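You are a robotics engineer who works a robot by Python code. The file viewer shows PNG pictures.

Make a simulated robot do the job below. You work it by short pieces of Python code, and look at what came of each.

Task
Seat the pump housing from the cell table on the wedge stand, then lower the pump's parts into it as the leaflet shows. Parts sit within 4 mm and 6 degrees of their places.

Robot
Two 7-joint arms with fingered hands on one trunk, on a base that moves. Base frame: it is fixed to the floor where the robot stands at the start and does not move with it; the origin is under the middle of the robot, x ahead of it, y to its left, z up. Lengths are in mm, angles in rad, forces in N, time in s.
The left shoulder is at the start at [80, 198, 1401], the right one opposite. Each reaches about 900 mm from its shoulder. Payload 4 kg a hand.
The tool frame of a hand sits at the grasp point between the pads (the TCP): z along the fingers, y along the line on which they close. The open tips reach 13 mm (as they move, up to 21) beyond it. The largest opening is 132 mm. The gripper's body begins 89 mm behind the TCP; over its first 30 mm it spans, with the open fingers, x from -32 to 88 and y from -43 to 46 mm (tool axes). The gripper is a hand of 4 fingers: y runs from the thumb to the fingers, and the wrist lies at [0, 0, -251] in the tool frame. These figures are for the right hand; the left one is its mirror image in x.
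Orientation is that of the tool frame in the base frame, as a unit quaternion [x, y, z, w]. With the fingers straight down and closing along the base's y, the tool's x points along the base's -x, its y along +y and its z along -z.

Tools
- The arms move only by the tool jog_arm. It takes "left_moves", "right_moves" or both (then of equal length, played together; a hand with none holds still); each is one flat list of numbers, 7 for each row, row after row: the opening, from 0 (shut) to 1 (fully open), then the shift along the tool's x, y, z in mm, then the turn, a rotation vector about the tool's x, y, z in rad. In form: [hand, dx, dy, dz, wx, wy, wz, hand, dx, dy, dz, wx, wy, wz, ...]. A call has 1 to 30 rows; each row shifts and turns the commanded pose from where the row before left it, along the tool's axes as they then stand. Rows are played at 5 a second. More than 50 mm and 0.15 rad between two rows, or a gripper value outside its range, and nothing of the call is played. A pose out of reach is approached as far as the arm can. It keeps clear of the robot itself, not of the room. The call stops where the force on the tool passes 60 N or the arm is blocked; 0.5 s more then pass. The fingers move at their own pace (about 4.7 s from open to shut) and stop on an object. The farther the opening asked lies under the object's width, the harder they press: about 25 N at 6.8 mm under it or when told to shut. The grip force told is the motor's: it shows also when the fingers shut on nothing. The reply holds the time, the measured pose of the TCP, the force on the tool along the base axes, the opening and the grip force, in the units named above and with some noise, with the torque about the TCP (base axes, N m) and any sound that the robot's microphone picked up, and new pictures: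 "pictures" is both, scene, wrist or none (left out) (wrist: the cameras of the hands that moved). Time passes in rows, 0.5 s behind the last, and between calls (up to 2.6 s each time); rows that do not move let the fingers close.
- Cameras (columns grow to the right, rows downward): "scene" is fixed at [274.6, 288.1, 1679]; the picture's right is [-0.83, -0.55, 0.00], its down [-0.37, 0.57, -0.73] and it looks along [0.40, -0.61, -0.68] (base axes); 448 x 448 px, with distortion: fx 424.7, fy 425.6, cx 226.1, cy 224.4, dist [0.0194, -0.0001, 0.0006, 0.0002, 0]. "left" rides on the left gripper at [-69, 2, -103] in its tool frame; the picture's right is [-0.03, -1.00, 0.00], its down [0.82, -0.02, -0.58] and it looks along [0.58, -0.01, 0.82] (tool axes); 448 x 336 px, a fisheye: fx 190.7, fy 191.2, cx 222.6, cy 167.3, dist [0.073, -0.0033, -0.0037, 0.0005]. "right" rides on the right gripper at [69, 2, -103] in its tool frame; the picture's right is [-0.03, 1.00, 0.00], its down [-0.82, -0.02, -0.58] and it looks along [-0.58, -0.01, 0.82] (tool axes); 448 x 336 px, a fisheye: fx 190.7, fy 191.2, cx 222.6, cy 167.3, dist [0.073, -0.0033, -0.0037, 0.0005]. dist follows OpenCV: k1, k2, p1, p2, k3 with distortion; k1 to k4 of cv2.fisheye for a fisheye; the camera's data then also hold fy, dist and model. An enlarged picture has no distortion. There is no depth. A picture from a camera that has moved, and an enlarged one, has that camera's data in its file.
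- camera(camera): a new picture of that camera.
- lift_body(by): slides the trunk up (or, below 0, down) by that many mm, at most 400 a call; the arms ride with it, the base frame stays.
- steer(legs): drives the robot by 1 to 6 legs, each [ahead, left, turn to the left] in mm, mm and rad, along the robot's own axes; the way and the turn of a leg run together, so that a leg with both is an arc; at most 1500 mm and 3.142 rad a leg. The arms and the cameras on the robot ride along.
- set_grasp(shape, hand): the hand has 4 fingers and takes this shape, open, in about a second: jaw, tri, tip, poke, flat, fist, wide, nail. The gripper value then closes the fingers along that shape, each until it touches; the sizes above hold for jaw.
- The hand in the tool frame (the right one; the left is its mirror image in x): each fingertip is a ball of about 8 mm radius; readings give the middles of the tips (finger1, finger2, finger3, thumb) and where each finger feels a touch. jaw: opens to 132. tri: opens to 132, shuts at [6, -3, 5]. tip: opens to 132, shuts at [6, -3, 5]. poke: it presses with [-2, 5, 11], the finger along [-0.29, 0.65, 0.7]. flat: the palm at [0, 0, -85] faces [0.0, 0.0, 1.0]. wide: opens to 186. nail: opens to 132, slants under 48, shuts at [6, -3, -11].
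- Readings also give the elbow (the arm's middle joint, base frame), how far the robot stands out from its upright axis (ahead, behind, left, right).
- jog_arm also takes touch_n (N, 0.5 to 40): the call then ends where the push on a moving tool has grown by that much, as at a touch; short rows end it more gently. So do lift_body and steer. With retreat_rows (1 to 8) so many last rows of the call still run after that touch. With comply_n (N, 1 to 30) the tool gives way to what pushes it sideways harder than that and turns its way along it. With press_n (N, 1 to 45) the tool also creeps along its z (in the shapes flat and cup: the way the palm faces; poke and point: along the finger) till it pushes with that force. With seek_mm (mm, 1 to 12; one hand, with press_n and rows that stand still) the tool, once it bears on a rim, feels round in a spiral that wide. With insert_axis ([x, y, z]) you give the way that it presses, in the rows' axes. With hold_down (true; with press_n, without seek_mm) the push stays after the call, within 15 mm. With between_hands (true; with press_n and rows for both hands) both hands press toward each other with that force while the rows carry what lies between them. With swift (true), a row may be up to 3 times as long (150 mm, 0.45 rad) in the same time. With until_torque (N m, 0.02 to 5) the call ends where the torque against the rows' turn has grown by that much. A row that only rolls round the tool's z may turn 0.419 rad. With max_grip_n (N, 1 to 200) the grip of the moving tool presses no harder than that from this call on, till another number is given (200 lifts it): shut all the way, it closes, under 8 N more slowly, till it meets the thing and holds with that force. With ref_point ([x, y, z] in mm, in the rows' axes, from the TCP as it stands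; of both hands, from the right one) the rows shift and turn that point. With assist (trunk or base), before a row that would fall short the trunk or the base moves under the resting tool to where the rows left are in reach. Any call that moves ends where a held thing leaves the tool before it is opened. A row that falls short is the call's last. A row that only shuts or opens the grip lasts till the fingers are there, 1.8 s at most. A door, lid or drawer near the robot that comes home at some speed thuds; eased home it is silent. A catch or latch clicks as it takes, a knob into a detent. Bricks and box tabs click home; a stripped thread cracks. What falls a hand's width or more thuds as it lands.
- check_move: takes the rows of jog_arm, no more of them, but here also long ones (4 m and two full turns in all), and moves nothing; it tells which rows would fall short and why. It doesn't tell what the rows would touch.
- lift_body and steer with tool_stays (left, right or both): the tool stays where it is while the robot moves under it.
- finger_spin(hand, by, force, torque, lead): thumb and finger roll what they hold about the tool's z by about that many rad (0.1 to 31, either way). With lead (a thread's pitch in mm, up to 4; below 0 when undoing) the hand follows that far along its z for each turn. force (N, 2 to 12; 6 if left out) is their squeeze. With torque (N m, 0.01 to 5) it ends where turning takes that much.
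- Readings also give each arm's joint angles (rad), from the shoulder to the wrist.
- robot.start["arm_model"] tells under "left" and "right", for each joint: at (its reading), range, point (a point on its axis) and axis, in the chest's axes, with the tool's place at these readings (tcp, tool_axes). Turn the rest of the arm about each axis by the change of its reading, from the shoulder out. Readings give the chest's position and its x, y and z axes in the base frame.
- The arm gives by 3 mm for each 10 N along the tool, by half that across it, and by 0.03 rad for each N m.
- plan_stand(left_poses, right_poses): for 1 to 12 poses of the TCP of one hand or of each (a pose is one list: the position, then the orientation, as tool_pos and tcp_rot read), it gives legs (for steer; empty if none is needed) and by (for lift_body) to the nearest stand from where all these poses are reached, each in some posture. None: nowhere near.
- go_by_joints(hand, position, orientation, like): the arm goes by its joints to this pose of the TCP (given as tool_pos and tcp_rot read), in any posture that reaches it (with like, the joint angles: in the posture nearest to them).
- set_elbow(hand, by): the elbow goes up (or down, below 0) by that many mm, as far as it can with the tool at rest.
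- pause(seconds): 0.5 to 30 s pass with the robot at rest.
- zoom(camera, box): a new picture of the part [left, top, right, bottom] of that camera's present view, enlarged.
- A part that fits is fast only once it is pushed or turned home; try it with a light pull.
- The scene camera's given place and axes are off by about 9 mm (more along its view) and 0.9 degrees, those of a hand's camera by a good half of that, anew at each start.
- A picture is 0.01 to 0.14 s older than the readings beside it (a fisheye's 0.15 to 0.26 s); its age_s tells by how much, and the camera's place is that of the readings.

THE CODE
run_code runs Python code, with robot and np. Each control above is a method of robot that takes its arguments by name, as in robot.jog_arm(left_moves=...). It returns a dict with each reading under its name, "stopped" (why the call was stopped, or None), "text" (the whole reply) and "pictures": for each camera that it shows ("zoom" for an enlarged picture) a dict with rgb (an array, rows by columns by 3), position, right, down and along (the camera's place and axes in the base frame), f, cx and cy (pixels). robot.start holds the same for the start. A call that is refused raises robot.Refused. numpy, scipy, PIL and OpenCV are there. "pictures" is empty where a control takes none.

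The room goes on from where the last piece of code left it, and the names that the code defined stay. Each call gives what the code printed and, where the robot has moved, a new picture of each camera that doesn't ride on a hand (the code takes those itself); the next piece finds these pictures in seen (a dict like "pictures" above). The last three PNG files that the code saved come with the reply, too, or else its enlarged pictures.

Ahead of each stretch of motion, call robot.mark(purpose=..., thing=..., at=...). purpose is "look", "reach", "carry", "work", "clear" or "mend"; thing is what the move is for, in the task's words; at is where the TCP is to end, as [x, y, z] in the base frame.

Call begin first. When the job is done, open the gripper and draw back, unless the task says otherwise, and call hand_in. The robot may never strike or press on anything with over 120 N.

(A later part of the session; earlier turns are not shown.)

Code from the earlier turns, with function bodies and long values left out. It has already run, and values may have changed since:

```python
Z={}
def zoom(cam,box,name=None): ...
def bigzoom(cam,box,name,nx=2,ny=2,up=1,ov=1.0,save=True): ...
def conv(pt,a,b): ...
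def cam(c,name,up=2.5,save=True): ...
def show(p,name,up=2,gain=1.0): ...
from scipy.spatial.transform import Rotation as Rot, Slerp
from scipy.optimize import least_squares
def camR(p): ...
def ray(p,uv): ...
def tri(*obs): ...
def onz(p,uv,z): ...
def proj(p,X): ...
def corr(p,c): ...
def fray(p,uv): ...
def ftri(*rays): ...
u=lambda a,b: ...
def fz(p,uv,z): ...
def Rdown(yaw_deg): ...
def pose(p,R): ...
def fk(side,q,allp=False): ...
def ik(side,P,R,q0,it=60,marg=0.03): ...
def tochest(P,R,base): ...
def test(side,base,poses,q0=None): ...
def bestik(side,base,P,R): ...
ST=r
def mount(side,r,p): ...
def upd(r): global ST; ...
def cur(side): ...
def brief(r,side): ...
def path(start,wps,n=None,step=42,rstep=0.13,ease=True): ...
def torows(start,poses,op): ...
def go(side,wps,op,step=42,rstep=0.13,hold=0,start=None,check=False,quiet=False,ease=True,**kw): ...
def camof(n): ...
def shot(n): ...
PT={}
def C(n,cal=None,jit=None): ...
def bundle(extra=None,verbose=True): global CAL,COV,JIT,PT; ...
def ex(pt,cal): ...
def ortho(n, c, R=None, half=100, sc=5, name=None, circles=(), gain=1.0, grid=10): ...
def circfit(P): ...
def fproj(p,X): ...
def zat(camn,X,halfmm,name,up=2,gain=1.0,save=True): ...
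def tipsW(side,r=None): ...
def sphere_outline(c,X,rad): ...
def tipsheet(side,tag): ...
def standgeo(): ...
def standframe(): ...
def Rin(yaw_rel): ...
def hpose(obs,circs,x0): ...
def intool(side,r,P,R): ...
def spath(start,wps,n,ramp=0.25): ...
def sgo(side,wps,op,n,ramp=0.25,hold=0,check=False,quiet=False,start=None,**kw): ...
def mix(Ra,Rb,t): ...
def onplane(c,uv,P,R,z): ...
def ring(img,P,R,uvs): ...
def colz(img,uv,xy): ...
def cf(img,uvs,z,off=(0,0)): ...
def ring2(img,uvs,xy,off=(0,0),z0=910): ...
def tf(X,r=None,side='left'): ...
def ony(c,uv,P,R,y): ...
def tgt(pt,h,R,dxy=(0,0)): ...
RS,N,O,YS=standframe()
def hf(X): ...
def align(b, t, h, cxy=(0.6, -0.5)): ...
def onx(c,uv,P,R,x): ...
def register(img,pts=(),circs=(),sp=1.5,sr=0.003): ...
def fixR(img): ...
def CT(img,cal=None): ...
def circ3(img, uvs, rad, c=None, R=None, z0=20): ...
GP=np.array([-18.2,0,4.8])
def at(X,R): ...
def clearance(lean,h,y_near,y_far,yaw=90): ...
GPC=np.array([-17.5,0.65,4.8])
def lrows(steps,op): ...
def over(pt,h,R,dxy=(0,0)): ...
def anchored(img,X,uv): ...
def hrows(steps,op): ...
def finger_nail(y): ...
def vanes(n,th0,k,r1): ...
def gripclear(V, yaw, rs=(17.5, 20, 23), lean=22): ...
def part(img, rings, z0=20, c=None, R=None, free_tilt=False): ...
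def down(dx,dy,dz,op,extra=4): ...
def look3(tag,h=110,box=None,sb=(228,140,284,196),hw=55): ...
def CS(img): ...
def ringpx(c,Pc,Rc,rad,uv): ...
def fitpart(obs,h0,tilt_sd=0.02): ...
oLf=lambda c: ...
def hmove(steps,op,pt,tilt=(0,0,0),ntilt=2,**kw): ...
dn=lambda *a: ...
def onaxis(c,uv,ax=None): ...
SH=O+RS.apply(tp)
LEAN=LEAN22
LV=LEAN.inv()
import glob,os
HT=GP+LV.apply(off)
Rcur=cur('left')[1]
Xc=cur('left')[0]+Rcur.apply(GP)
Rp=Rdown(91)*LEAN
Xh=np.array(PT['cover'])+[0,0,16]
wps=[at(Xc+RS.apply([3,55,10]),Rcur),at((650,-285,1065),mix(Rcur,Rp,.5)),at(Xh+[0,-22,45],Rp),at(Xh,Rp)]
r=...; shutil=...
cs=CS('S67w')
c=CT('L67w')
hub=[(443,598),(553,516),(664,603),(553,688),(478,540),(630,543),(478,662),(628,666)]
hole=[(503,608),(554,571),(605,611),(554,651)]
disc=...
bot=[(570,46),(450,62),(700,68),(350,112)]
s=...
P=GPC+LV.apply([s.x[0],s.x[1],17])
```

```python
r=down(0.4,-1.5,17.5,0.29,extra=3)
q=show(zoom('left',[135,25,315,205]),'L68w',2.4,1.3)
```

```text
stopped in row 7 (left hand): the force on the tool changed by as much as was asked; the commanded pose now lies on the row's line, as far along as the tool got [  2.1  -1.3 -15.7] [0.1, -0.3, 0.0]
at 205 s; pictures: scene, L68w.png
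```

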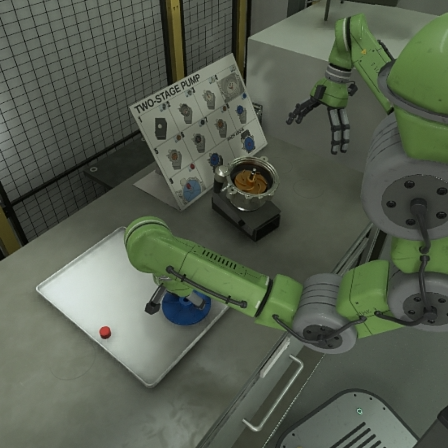

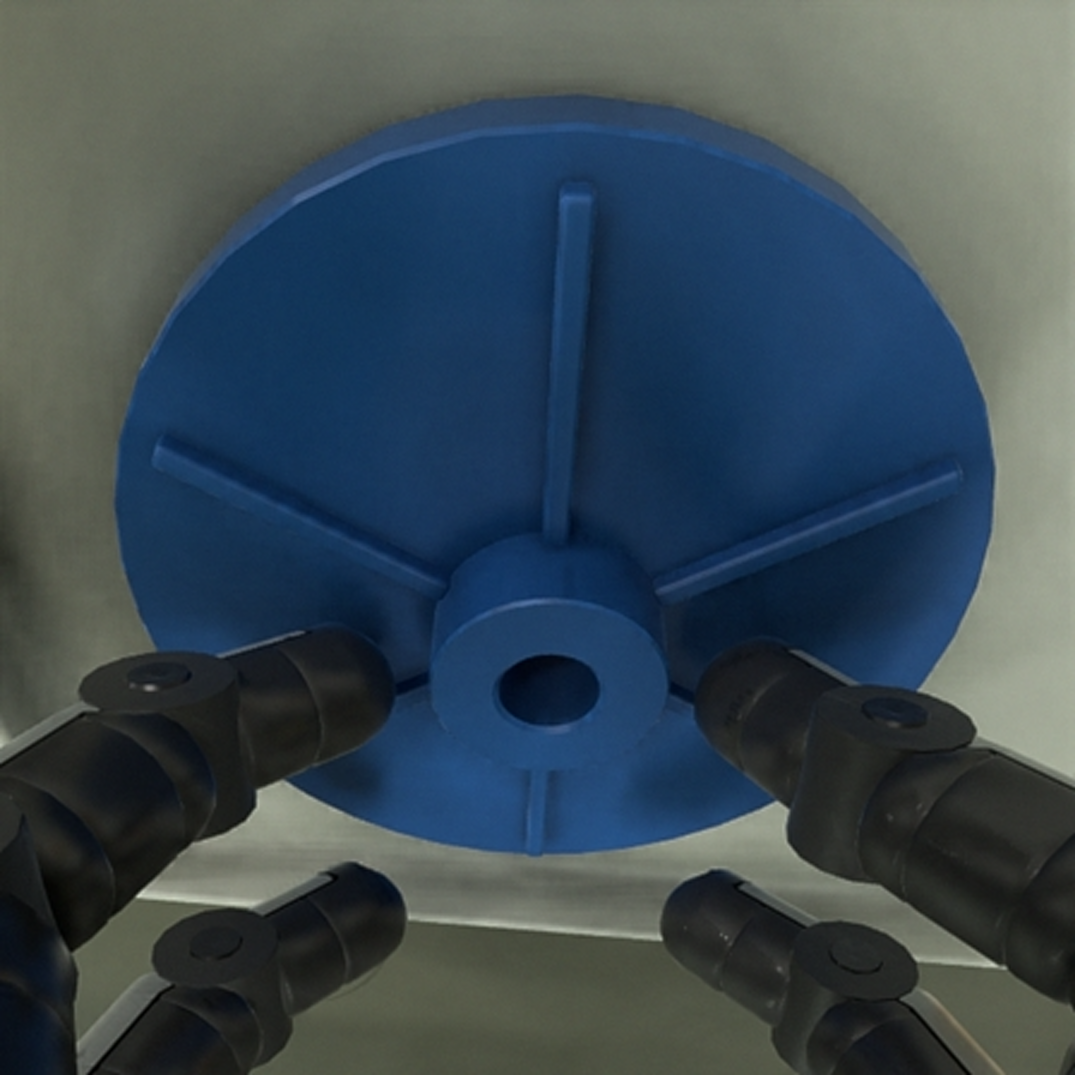

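```python
c2=CT('L68w')
hub2=[(430,685),(549,598),(668,690),(549,771),(468,622),(630,625),(468,745),(628,750)]
hole2=[(493,694),(549,654),(604,697),(549,734)]
disc2=[(115,490),(160,340),(297,200),(440,140),(575,123),(700,142),(850,215),(945,322),(996,490),(965,610),(920,690),(700,833),(540,853),(380,827),(152,640)]
bot2=[(560,95),(430,113),(700,116),(330,160)]
for dz in (14,15,16,17,18):
    def res(x):
        P=GPC+LV.apply([x[0],x[1],dz]); P2=GPC+LV.apply(x[7:10])
        return [np.linalg.norm(onplane(c,uv,P,LV,d)[:2])-rad for rad,d,uvs in[(x[2],0,hub),(x[3],0,hole),(x[4],x[5],disc),(x[4],x[6],bot)] for uv in uvs]+[np.linalg.norm(onplane(c2,uv,P2,LV,d)[:2])-rad for rad,d,uvs in[(x[2],0,hub2),(x[3],0,hole2),(x[4],x[5],disc2),(x[4],x[6],bot2)] for uv in uvs]
    s=least_squares(res,[0,0,15,6.5,54,12,20,0,0,0]); print(dz,s.x,np.abs(s.fun).max().round(2))
print(ST['text'])
q=zat('scene',PT['cover'],60,'S68c',2,1.5)
```

```text
14 [-1.72 -1.4  14.64  6.9  53.01 11.75 18.38 -2.97 -0.58 -2.48] 0.47
15 [-0.85 -1.45 14.79  6.98 53.58 11.87 18.57 -2.11 -0.63 -1.65] 0.47
16 [ 0.03 -1.51 14.95  7.05 54.14 12.   18.77 -1.24 -0.68 -0.83] 0.48
17 [ 0.91 -1.57 15.1   7.12 54.7  12.12 18.96 -0.38 -0.72  0.  ] 0.48
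18 [ 1.79 -1.62 15.26  7.2  55.26 12.25 19.16  0.48 -0.77  0.83] 0.49
t: 205.5
left_tool_pos: [637.2, -146.7, 934.5]
left_tcp_rot: [0.699, -0.689, 0.135, 0.135]
left_contact_force: [0.1, -0.3, 0.0]
left_wrist_torque: [-0.01, 0.01, 0.01]
left_gripper_width: 38.9
left_grip_force: 0.0
left_shape: tri
left_fingertips: [[-18.0, 27.1, 4.7], [17.7, 27.4, 5.8], [18.7, -27.1, 5.4], [-17.9, -26.9, 4.6]]
left_joint angles: [0.668, -0.367, 0.859, 1.361, 2.585, 2.466, -1.049]
left_elbow: [336.9, -122.3, 1118.1]
right_tool_pos: [589.0, -654.6, 1074.8]
right_tcp_rot: [-0.553, 0.824, 0.066, 0.107]
right_contact_force: [0.0, 0.1, -0.4]
right_wrist_torque: [-0.02, -0.03, -0.01]
right_gripper_width: 153.2
right_grip_force: 0.0
right_shape: wide
right_fingertips: [[18.3, 83.8, -1.1], [-18.9, 83.7, -0.6], [-18.1, -83.2, -0.5], [18.3, -84.3, -1.3]]
right_joint angles: [0.026, 0.19, 1.035, 0.801, 2.262, 2.712, -1.112]
right_elbow: [299.9, -581.4, 1217.3]
left joints allow a turn about the tool's z of: [2.094, -4.189]
trunk travel left (down, up): [-815.0, 25.0]
robot x, y, heading: [131.7, -278.4, -0.437]
stands out: [669.0, 275.0, 474.0, 275.0]
chest position: [135.6, -278.3, 1405.7]
chest axes: [[0.9057, -0.4239, -0.0022], [0.4239, 0.9057, -0.0005], [0.0022, -0.0005, 1.0]]
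stopped in row 7 (left hand): the force on the tool changed by as much as was asked; the commanded pose now lies on the row's line, as far along as the tool got
at 205 s; pictures: S68c.png
```

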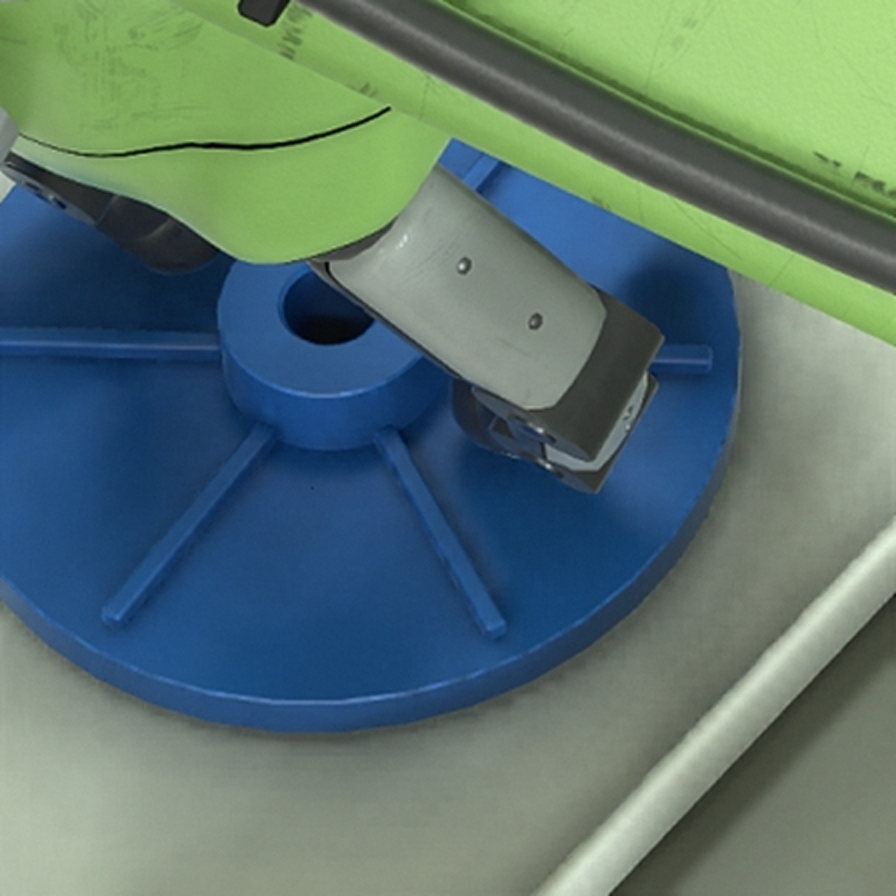

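```python
rows=lrows([(-0.8,-0.4,0.9),(-0.5,-0.2,0.7),(0,0,0)],0.245)+[0,0,0,0,0,0,0]*3
r=upd(robot.jog_arm(left_moves=rows,max_grip_n=14)); brief(r,'left')
q=show(zoom('left',[135,25,315,205]),'L69w',2.4,1.3)
```

```text
t 207.1 stopped None
   left_tool_pos [637.2, -146.2, 932.8]
   left_tcp_rot [0.7, -0.688, 0.137, 0.133]
   left_contact_force [-0.4, 0.1, 2.7]
   left_mean force [0.07, 0.24, 2.05]
   left_wrist_torque [0.05, -0.01, -0.02]
   left_gripper_width 23.1
   left_grip_force 14.7
   left_shape tri
   left_fingertips [[-17.4, 19.2, 4.0], [18.0, 6.2, 1.1], [18.6, -5.5, 0.9], [-17.2, -20.5, 5.2]]
   left_touch [[-17.9, 13.1, 3.6], None, None, [-19.1, -16.2, 6.0]]
   left_joint angles [0.672, -0.363, 0.855, 1.36, 2.588, 2.457, -1.047]
   left_elbow [337.5, -119.0, 1116.6]
   left joints allow a turn about the tool's z of [2.094, -4.189]
   trunk travel left (down, up) [-815.0, 25.0]
   chest position [135.2, -278.3, 1405.8]
at 207 s; pictures: scene, L69w.png
```

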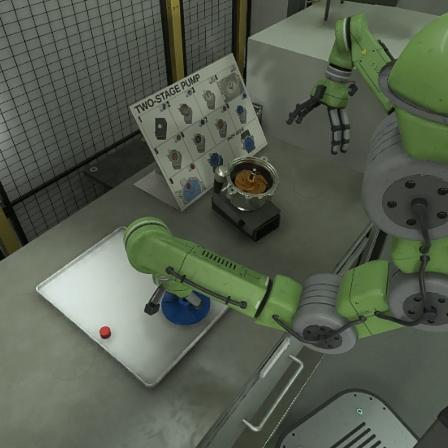

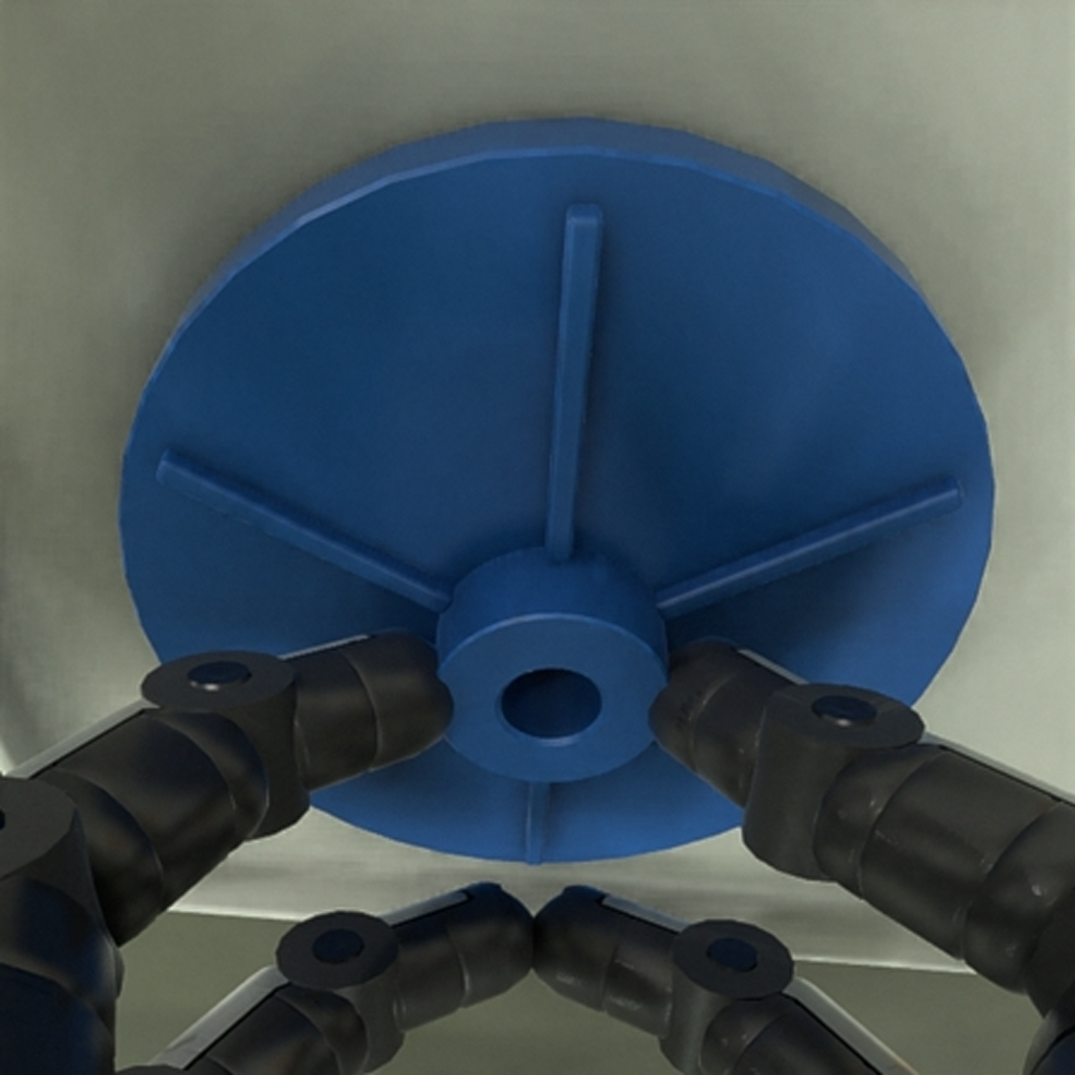

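```python
Rh1=Rin(91)*LEAN
robot.mark(purpose='carry',thing='cover',at=[float(x) for x in over(GP,98,Rh1)[0]])
r=upd(robot.jog_arm(left_moves=lrows([(0,0,-2),(0,0,-5),(0,0,-7),(0,0,0)],0))); brief(r,'left')
q=show(zoom('left',[135,25,315,205]),'L70w',2.4,1.3)
```

```text
t 208.3 stopped None
   left_tool_pos [637.6, -146.1, 946.4]
   left_tcp_rot [0.699, -0.689, 0.137, 0.134]
   left_contact_force [0.2, 0.0, -0.2]
   left_wrist_torque [-0.02, -0.02, 0.02]
   left_gripper_width 23.3
   left_grip_force 14.2
   left_shape tri
   left_fingertips [[-17.4, 19.2, 4.0], [17.6, 5.7, 0.6], [17.6, -5.3, -0.7], [-17.2, -20.5, 5.2]]
   left_touch [[-18.1, 13.1, 4.2], None, None, [-17.9, -15.1, 5.4]]
   left_joint angles [0.672, -0.375, 0.902, 1.356, 2.548, 2.52, -1.08]
   left_elbow [341.1, -120.9, 1122.2]
   left joints allow a turn about the tool's z of [2.094, -4.189]
   trunk travel left (down, up) [-815.0, 25.0]
   chest position [135.6, -278.4, 1405.7]
at 208 s; pictures: scene, L70w.png
```

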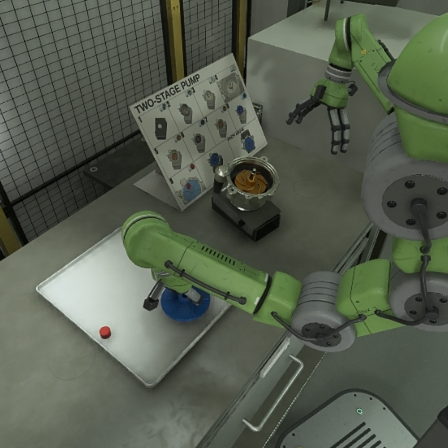

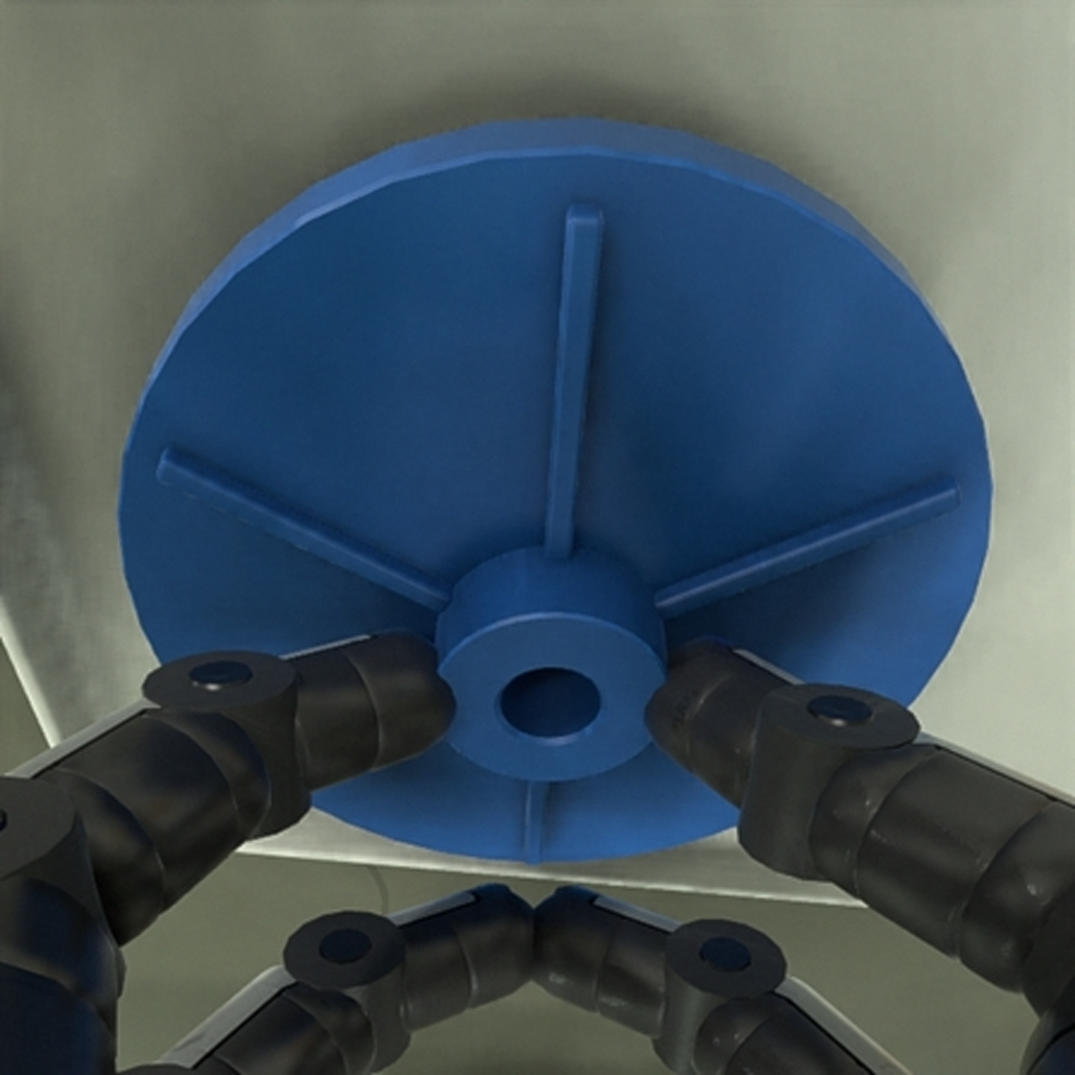

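```python
X,t,e=part('L70w',[(14.95,0,[(440,672),(551,612),(662,675),(551,781),(470,635),(632,638),(470,757),(630,761)]),(7.05,0,[(495,705),(551,667),(605,709),(550,746)]),
 (54.14,12,[(118,510),(160,360),(295,225),(440,166),(575,151),(700,168),(850,238),(945,348),(993,510),(960,630),(915,700),(700,843),(540,862),(380,834),(157,652)])],z0=5)
off=LEAN.apply(X-GPC); print(X,t,e,off)
HT=GP+LV.apply(off); Rh1=Rin(90.5)*LEAN
R0=cur('left')[1]; X0=cur('left')[0]+R0.apply(GP)
wps=[at(X0+[0,-8,35],R0),at((640,-190,1040),mix(R0,Rh1,.35)),at((640,-310,1102),mix(R0,Rh1,.85)),over(HT,145,Rh1,(1,55)),over(HT,138,Rh1,(0.5,0.8))]
r=sgo('left',wps,0,19,ramp=0.3,hold=2,quiet=True)
print(r['stopped'],hf(cur('left')[0]+cur('left')[1].apply(HT)),r['left_mean force'])
q=show(zoom('left',[125,15,325,215]),'L71w',2.4,1.3)
q=show(zoom('scene',[224,138,284,198]),'S71w',2,1.5)
q=zat('right',O+N*112,66,'R12_71',2.4,1.2)
```

```text
[-16.72  -0.13   3.49] [0.18 0.18] 0.76 [ 0.23 -0.78 -1.51]
None [  1.8    1.53 139.37] [0.22, -0.06, -1.45]
at 213 s; pictures: scene, L71w.png, S71w.png, R12_71.png
```

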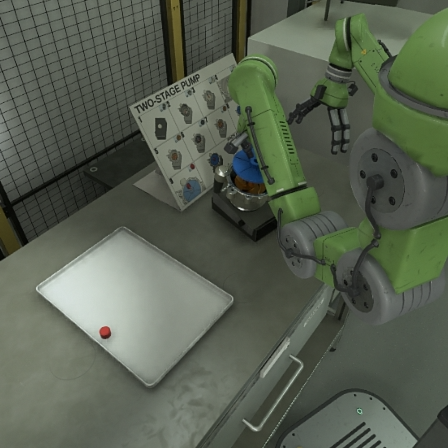

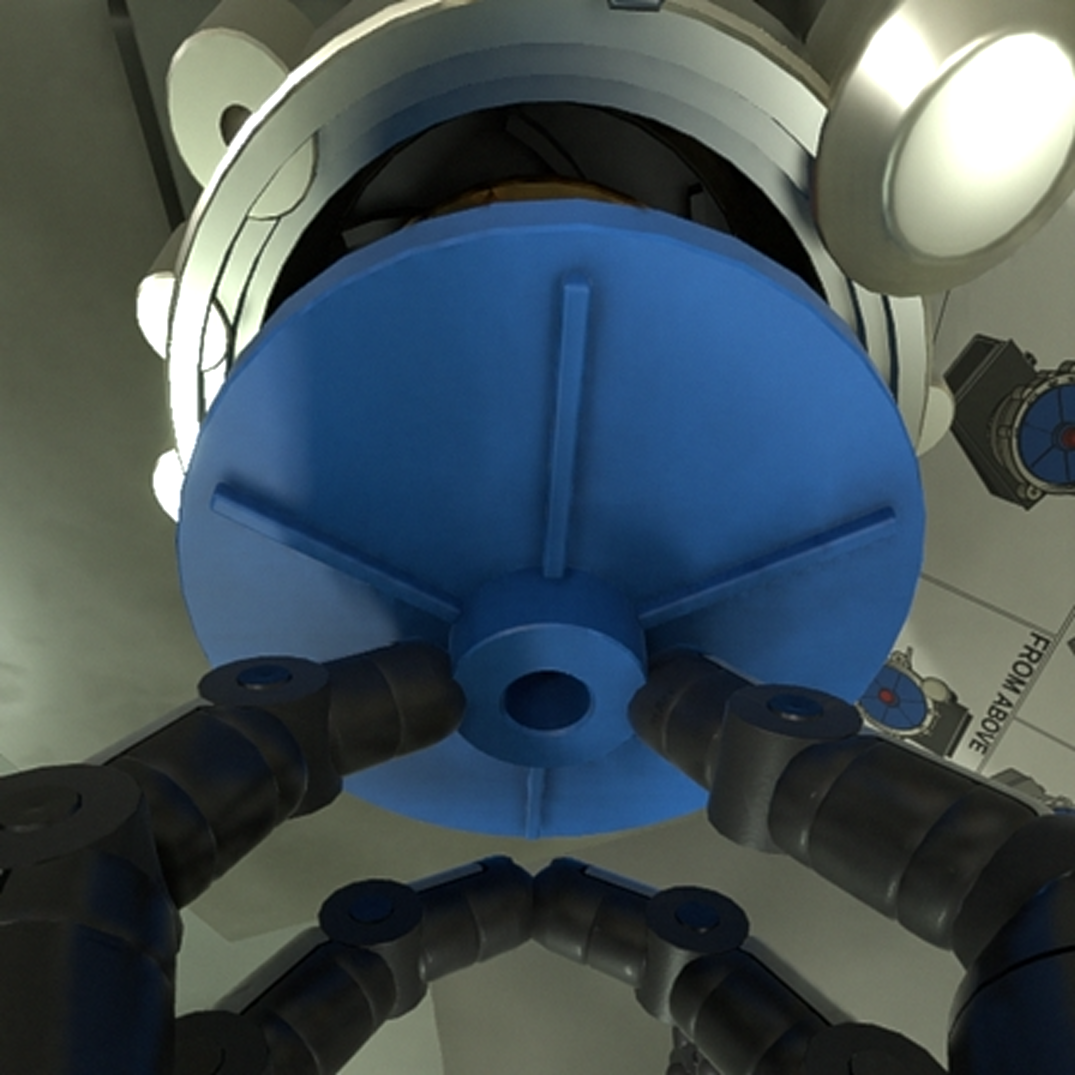

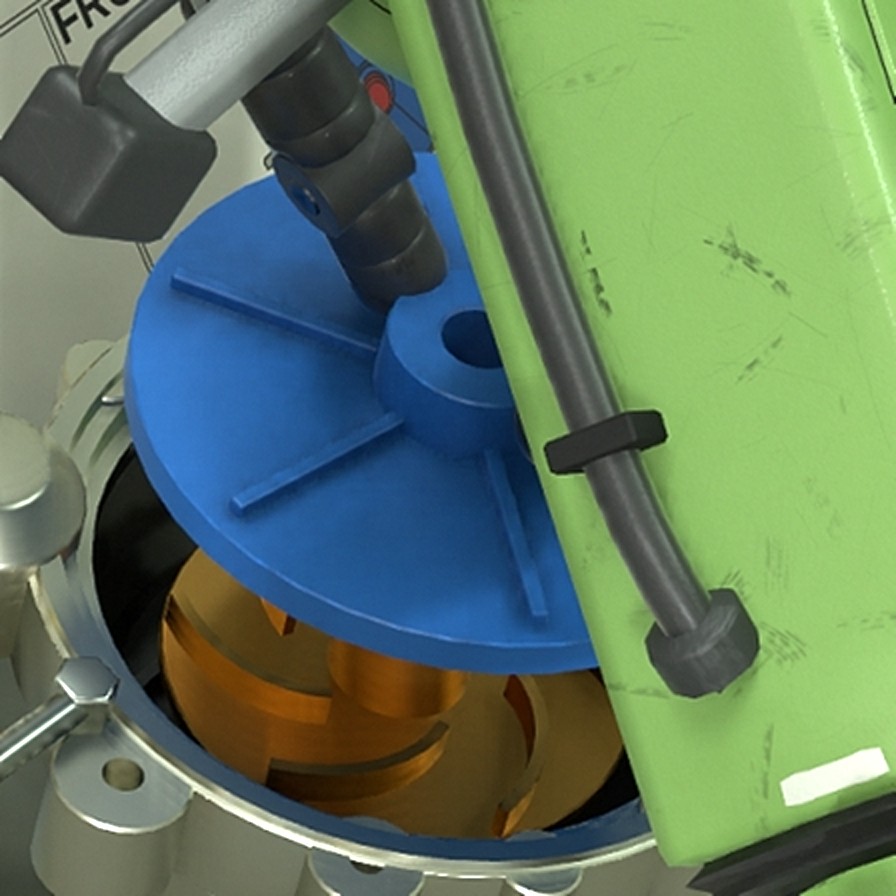

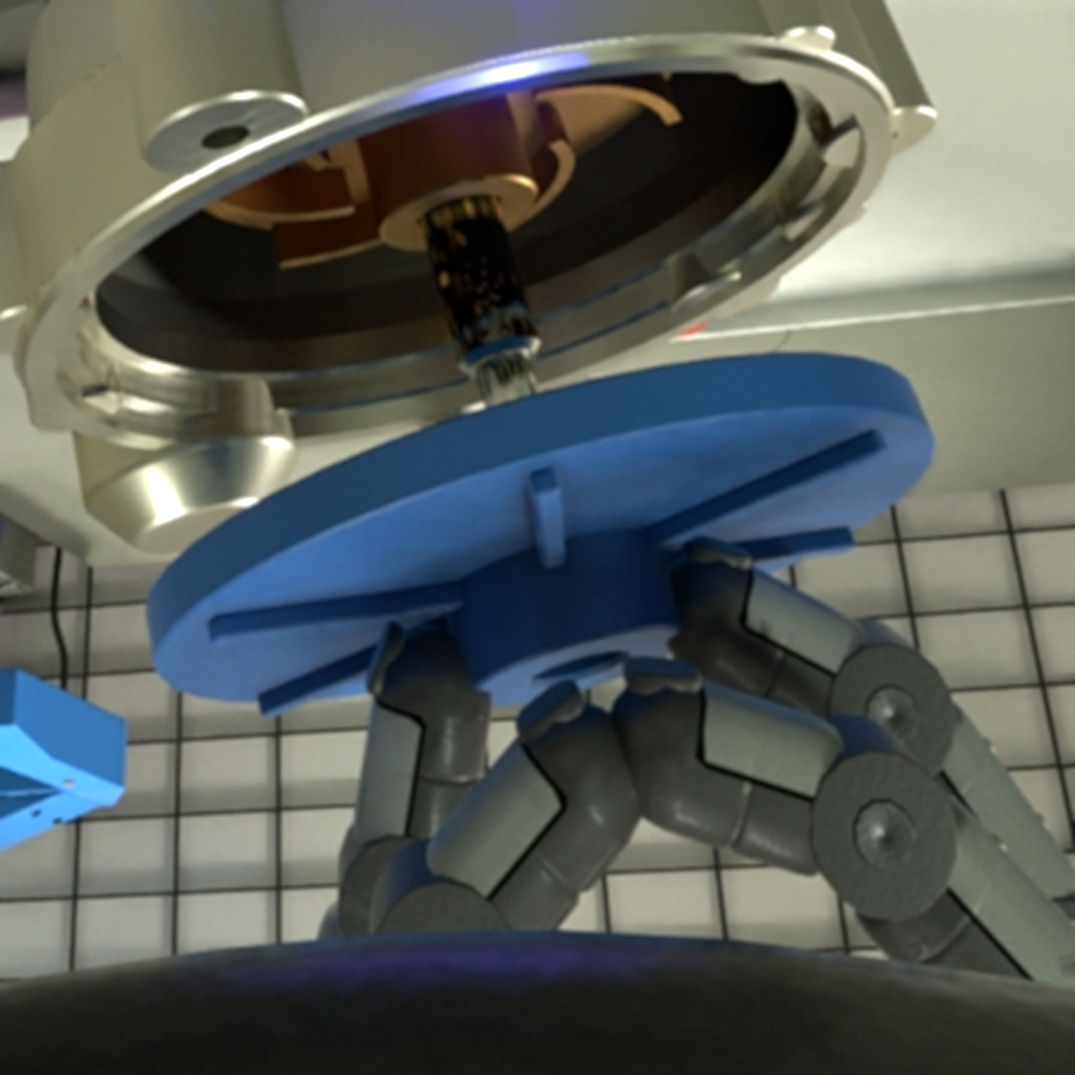

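```python
cs=CS('S71w'); cr=anchored('R12_71',SH,(501,354))
for k in (0.98,0.99,1.0,1.01,1.02):
    obs=[(cs,7.05*k,0,[(441,335),(455,311),(455,360),(490,371),(480,307)]),(cs,14.95*k,0,[(386,325),(398,362),(440,392),(500,406),(398,297)]),
    (cs,54.14*k,12*k,[(131,350),(148,275),(200,213),(270,174),(430,153),(150,435),(215,530),(310,598),(420,638),(520,647),(585,638)]),
    (cs,54.14*k,18.8*k,[(135,440),(200,548),(300,622),(410,662),(510,674),(595,666)]),
    (cr,54.14*k,12*k,[(155,662),(200,600),(300,543),(450,481),(600,438),(800,405),(890,410),(934,445),(870,520),(200,697)]),(cr,54.14*k,18.8*k,[(148,600),(200,540),(300,479),(450,418),(600,377),(800,352),(880,362)])]
    x=fitpart(obs,137); print(k,'bottom',x[:3]-Rot.from_rotvec([x[3],x[4],0]).apply([0,0,19]))
cs=CS('S67w')
for rad,z,uvs in [(53.5,80.5,[(37,560),(70,450),(160,378),(310,345),(450,362),(600,440),(690,545),(722,650)])]:
    v=np.array([onplane(cs,uv,O,RS,z)[:2] for uv in uvs]); s=least_squares(lambda x:np.linalg.norm(v-x[:2],axis=1)-x[2],[0,0,50]); print('bore',s.x)
print('tip',onplane(cs,(424,470),O,RS,108.5))
```

```text
top [  1.72   1.34 136.44] tilt [0.17 0.31] sd [0.09 0.12 0.08] rms 2.68
0.98 bottom [  1.61   1.4  117.44]
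top [  1.57   1.12 136.75] tilt [0.09 0.49] sd [0.09 0.12 0.08] rms 1.84
0.99 bottom [  1.41   1.15 117.75]
top [  1.42   0.9  137.07] tilt [-0.    0.68] sd [0.09 0.12 0.08] rms 2.5
1.0 bottom [  1.19   0.89 118.07]
top [  1.26   0.68 137.39] tilt [-0.08  0.87] sd [0.09 0.12 0.08] rms 3.96
1.01 bottom [  0.97   0.65 118.39]
top [  0.94   0.63 137.88] tilt [-0.01  1.42] sd [0.09 0.12 0.08] rms 5.48
1.02 bottom [  0.47   0.63 118.88]
bore [-0.09  1.66 53.14]
tip [ -0.46   0.48 108.5 ]
at 213 s; pictures: none, as the robot has not moved
```

```python
r=hmove([(-1.1,-.2,-3),(-.7,-.1,-4),(0,0,-5),(0,0,-4),(0,0,-3),(0,0,-3),(0,0,-4),(0,0,-4),(0,0,-3),(0,0,-2)]+dn(1.5,1,1,1,1,1,1)+[(0,0,0)],0,HT,tilt=(0,-0.4,0),touch_n=3.5)
def look4(tag):
    q=show(zoom('left',[125,15,325,215]),f'L{tag}w',2.4,1.3)
    q=show(zoom('scene',[224,138,284,198]),f'S{tag}w',2,1.5)
    q=zat('right',O+N*95,66,f'R12_{tag}',2.4,1.2)
look4(72)
```

```text
stopped in row 18 (left hand): the force on the tool changed by as much as was asked; the commanded pose now lies on the row's line, as far along as the tool got | moved [ -2.37  -0.19 -42.01] now [-0.57  1.34 97.36] F [ 0.3  -1.94  0.65] grip 13.7 23.0 []
at 217 s; pictures: scene, L72w.png, S72w.png, R12_72.png
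```

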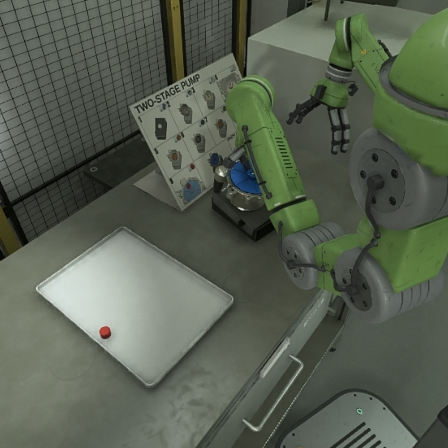

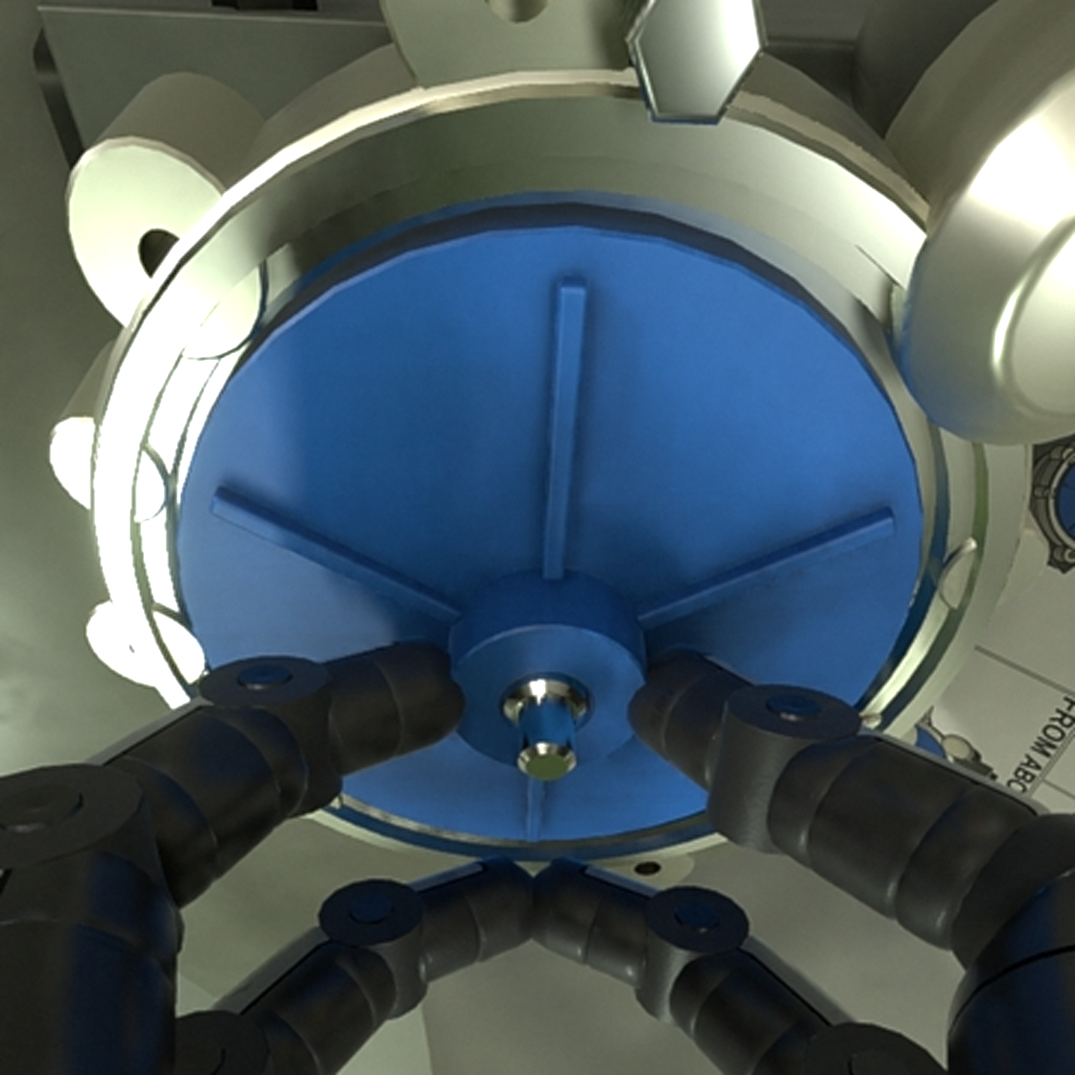

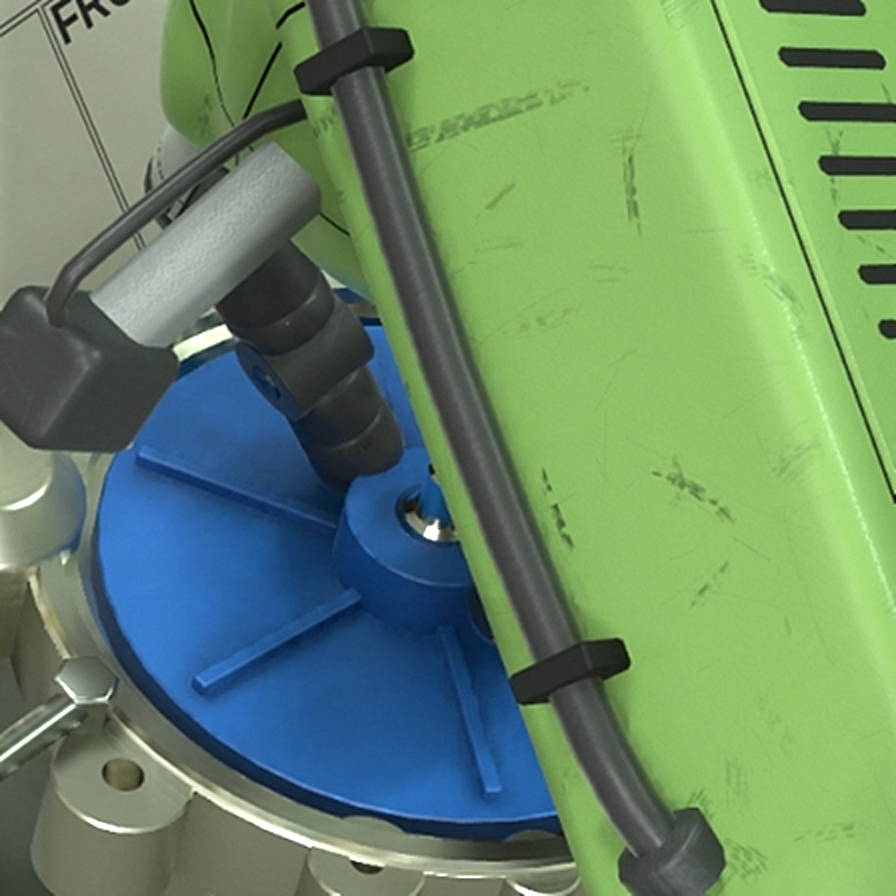

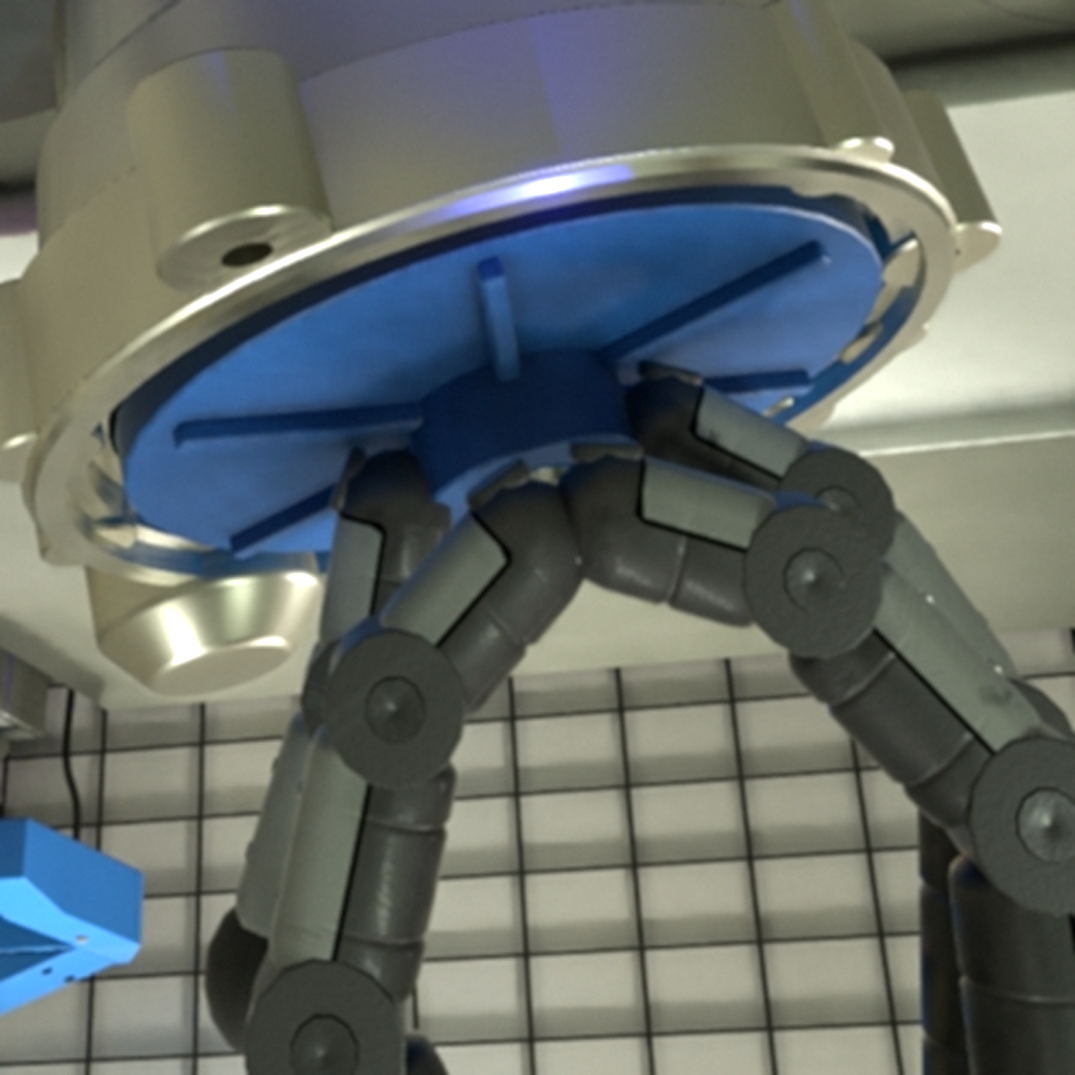

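```python
cs=CS('S72w'); k=0.99
obs=[(cs,14.95*k,0,[(343,508),(356,545),(400,575),(455,586),(357,477),(415,448)]),
    (cs,54.14*k,12*k,[(101,540),(110,465),(200,365),(380,325),(118,605),(180,700),(270,765),(380,806),(480,818),(550,811)])]
x=fitpart(obs,97,tilt_sd=0.03)
def fit_on_axis(obs,h0,ax=(-0.4,0.8)):
    def res(x):
        Rc=RS*Rot.from_rotvec([x[3],x[4],0]); Pc=O+RS.apply(x[:3])
        return [ringpx(c,Pc-Rc.apply([0,0,dz]),Rc,rad,uv)/2 for c,rad,dz,uvs in obs for uv in uvs]+list(x[3:]/0.05)+list((x[:2]-ax)/0.5)
    s=least_squares(res,[ax[0],ax[1],h0,0,0],x_scale=[1,1,1,.02,.02]); print(s.x[:3],s.x[3:]*57.3); return s.x
fit_on_axis(obs,97)
print(sorted(glob.glob('*.png'))[:200])
```

```text
top [ 10.11 -12.14  79.92] tilt [-0.15 -1.78] sd [2.42 3.12 4.16] rms 1.44
[ 0.05  0.8  97.15] [ 0.29 -0.28]
['L0.png', 'L1.png', 'L13.png', 'L14r.png', 'L15r.png', 'L16r.png', 'L17r.png', 'L18.png', 'L18r.png', 'L19r.png', 'L2.png', 'L20b.png', 'L20r.png', 'L21b.png', 'L22h.png', 'L23h.png', 'L24h.png', 'L26w.png', 'L27w.png', 'L28w.png', 'L29w.png', 'L2a.png', 'L2w.png', 'L30w.png', 'L31w.png', 'L32w.png', 'L33w.png', 'L34w.png', 'L35w.png', 'L36w.png', 'L37w.png', 'L38w.png', 'L39w.png', 'L3tips.png', 'L40w.png', 'L41f.png', 'L41w.png', 'L42w.png', 'L43w.png', 'L44w.png', 'L45w.png', 'L46w.png', 'L47w.png', 'L48w.png', 'L49w.png', 'L50w.png', 'L51w.png', 'L52w.png', 'L53w.png', 'L54w.png', 'L55w.png', 'L56w.png', 'L57w.png', 'L58w.png', 'L59w.png', 'L60w.png', 'L61w.png', 'L62w.png', 'L63w.png', 'L64w.png', 'L65w.png', 'L66c.png', 'L66w.png', 'L67w.png', 'L68w.png', 'L69w.png', 'L70w.png', 'L71w.png', 'L72w.png', 'R0.png', 'R0c.png', 'R0s.png', 'R0t.png', 'R1.png', 'R10h.png', 'R11b.png', 'R12_22.png', 'R12_23.png', 'R12_24.png', 'R12_25.png', 'R12_26.png', 'R12_27.png',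 'R12_28.png', 'R12_29.png', 'R12_31.png', 'R12_32.png', 'R12_33.png', 'R12_34.png', 'R12_36.png', 'R12_38.png', 'R12_39.png', 'R12_40.png', 'R12_41.png', 'R12_41f.png', 'R12_46.png', 'R12_47.png', 'R12_48.png', 'R12_49.png', 'R12_50.png', 'R12_51.png', 'R12_57.png', 'R12_58.png', 'R12_59.png', 'R12_63.png', 'R12_64.png', 'R12_65.png', 'R12_66.png', 'R12_71.png', 'R12_72.png', 'R12h.png', 'R12l.png', 'R12r.png', 'R1s.png', 'R2.png', 'R2a.png', 'R2h.png', 'R2s.png', 'R2t.png', 'R3.png', 'R3h.png', 'R3s.png', 'R3tips.png', 'R4.png', 'R4h.png', 'R5h.png', 'R5h2.png', 'R6h.png', 'R7h.png', 'R8h.png', 'R9h.png', 'R9t.png', 'S0c.png', 'S0h.png', 'S10h.png', 'S11b.png', 'S12h.png', 'S13l.png', 'S14r.png', 'S15r.png', 'S17r.png', 'S18r.png', 'S19r.png', 'S1h.png', 'S20r.png', 'S22h.png', 'S23h.png', 'S24h.png', 'S25h.png', 'S26h.png', 'S27w.png', 'S29w.png', 'S38w.png', 'S39w.png', 'S3h.png', 'S40w.png', 'S41w.png', 'S42w.png', 'S43w.png', 'S46w.png', 'S47w.png', 'S48w.png', 'S49w.png', 'S4h.png', 'S50w.png', 'S51w.png', 'S56.png', 'S57w.png', 'S58w.png', 'S59w.png', 'S5h.png', 'S63w.png', 'S64w.png', 'S65w.png', 'S66w.png', 'S67w.png', 'S68c.png', 'S71w.png', 'S72w.png', 'S7h.png', 'S9h.png', 'housing.png', 'leaflet.png', 'o1.png', 'panels.png', 'rect.png', 'sheet.png', 'stand.png', 'tray.png']
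at 217 s; pictures: none, as the robot has not moved
```

View /panels.png

```text
The path /panels.png does not exist. Please provide a valid path.
```

```python
print(os.getcwd()); shutil.copy('panels.png','panels_c.png'); shutil.copy('rect.png','rect_c.png')
```

```text
/workdir/runs/start0
at 217 s; pictures: panels_c.png, rect_c.png
```

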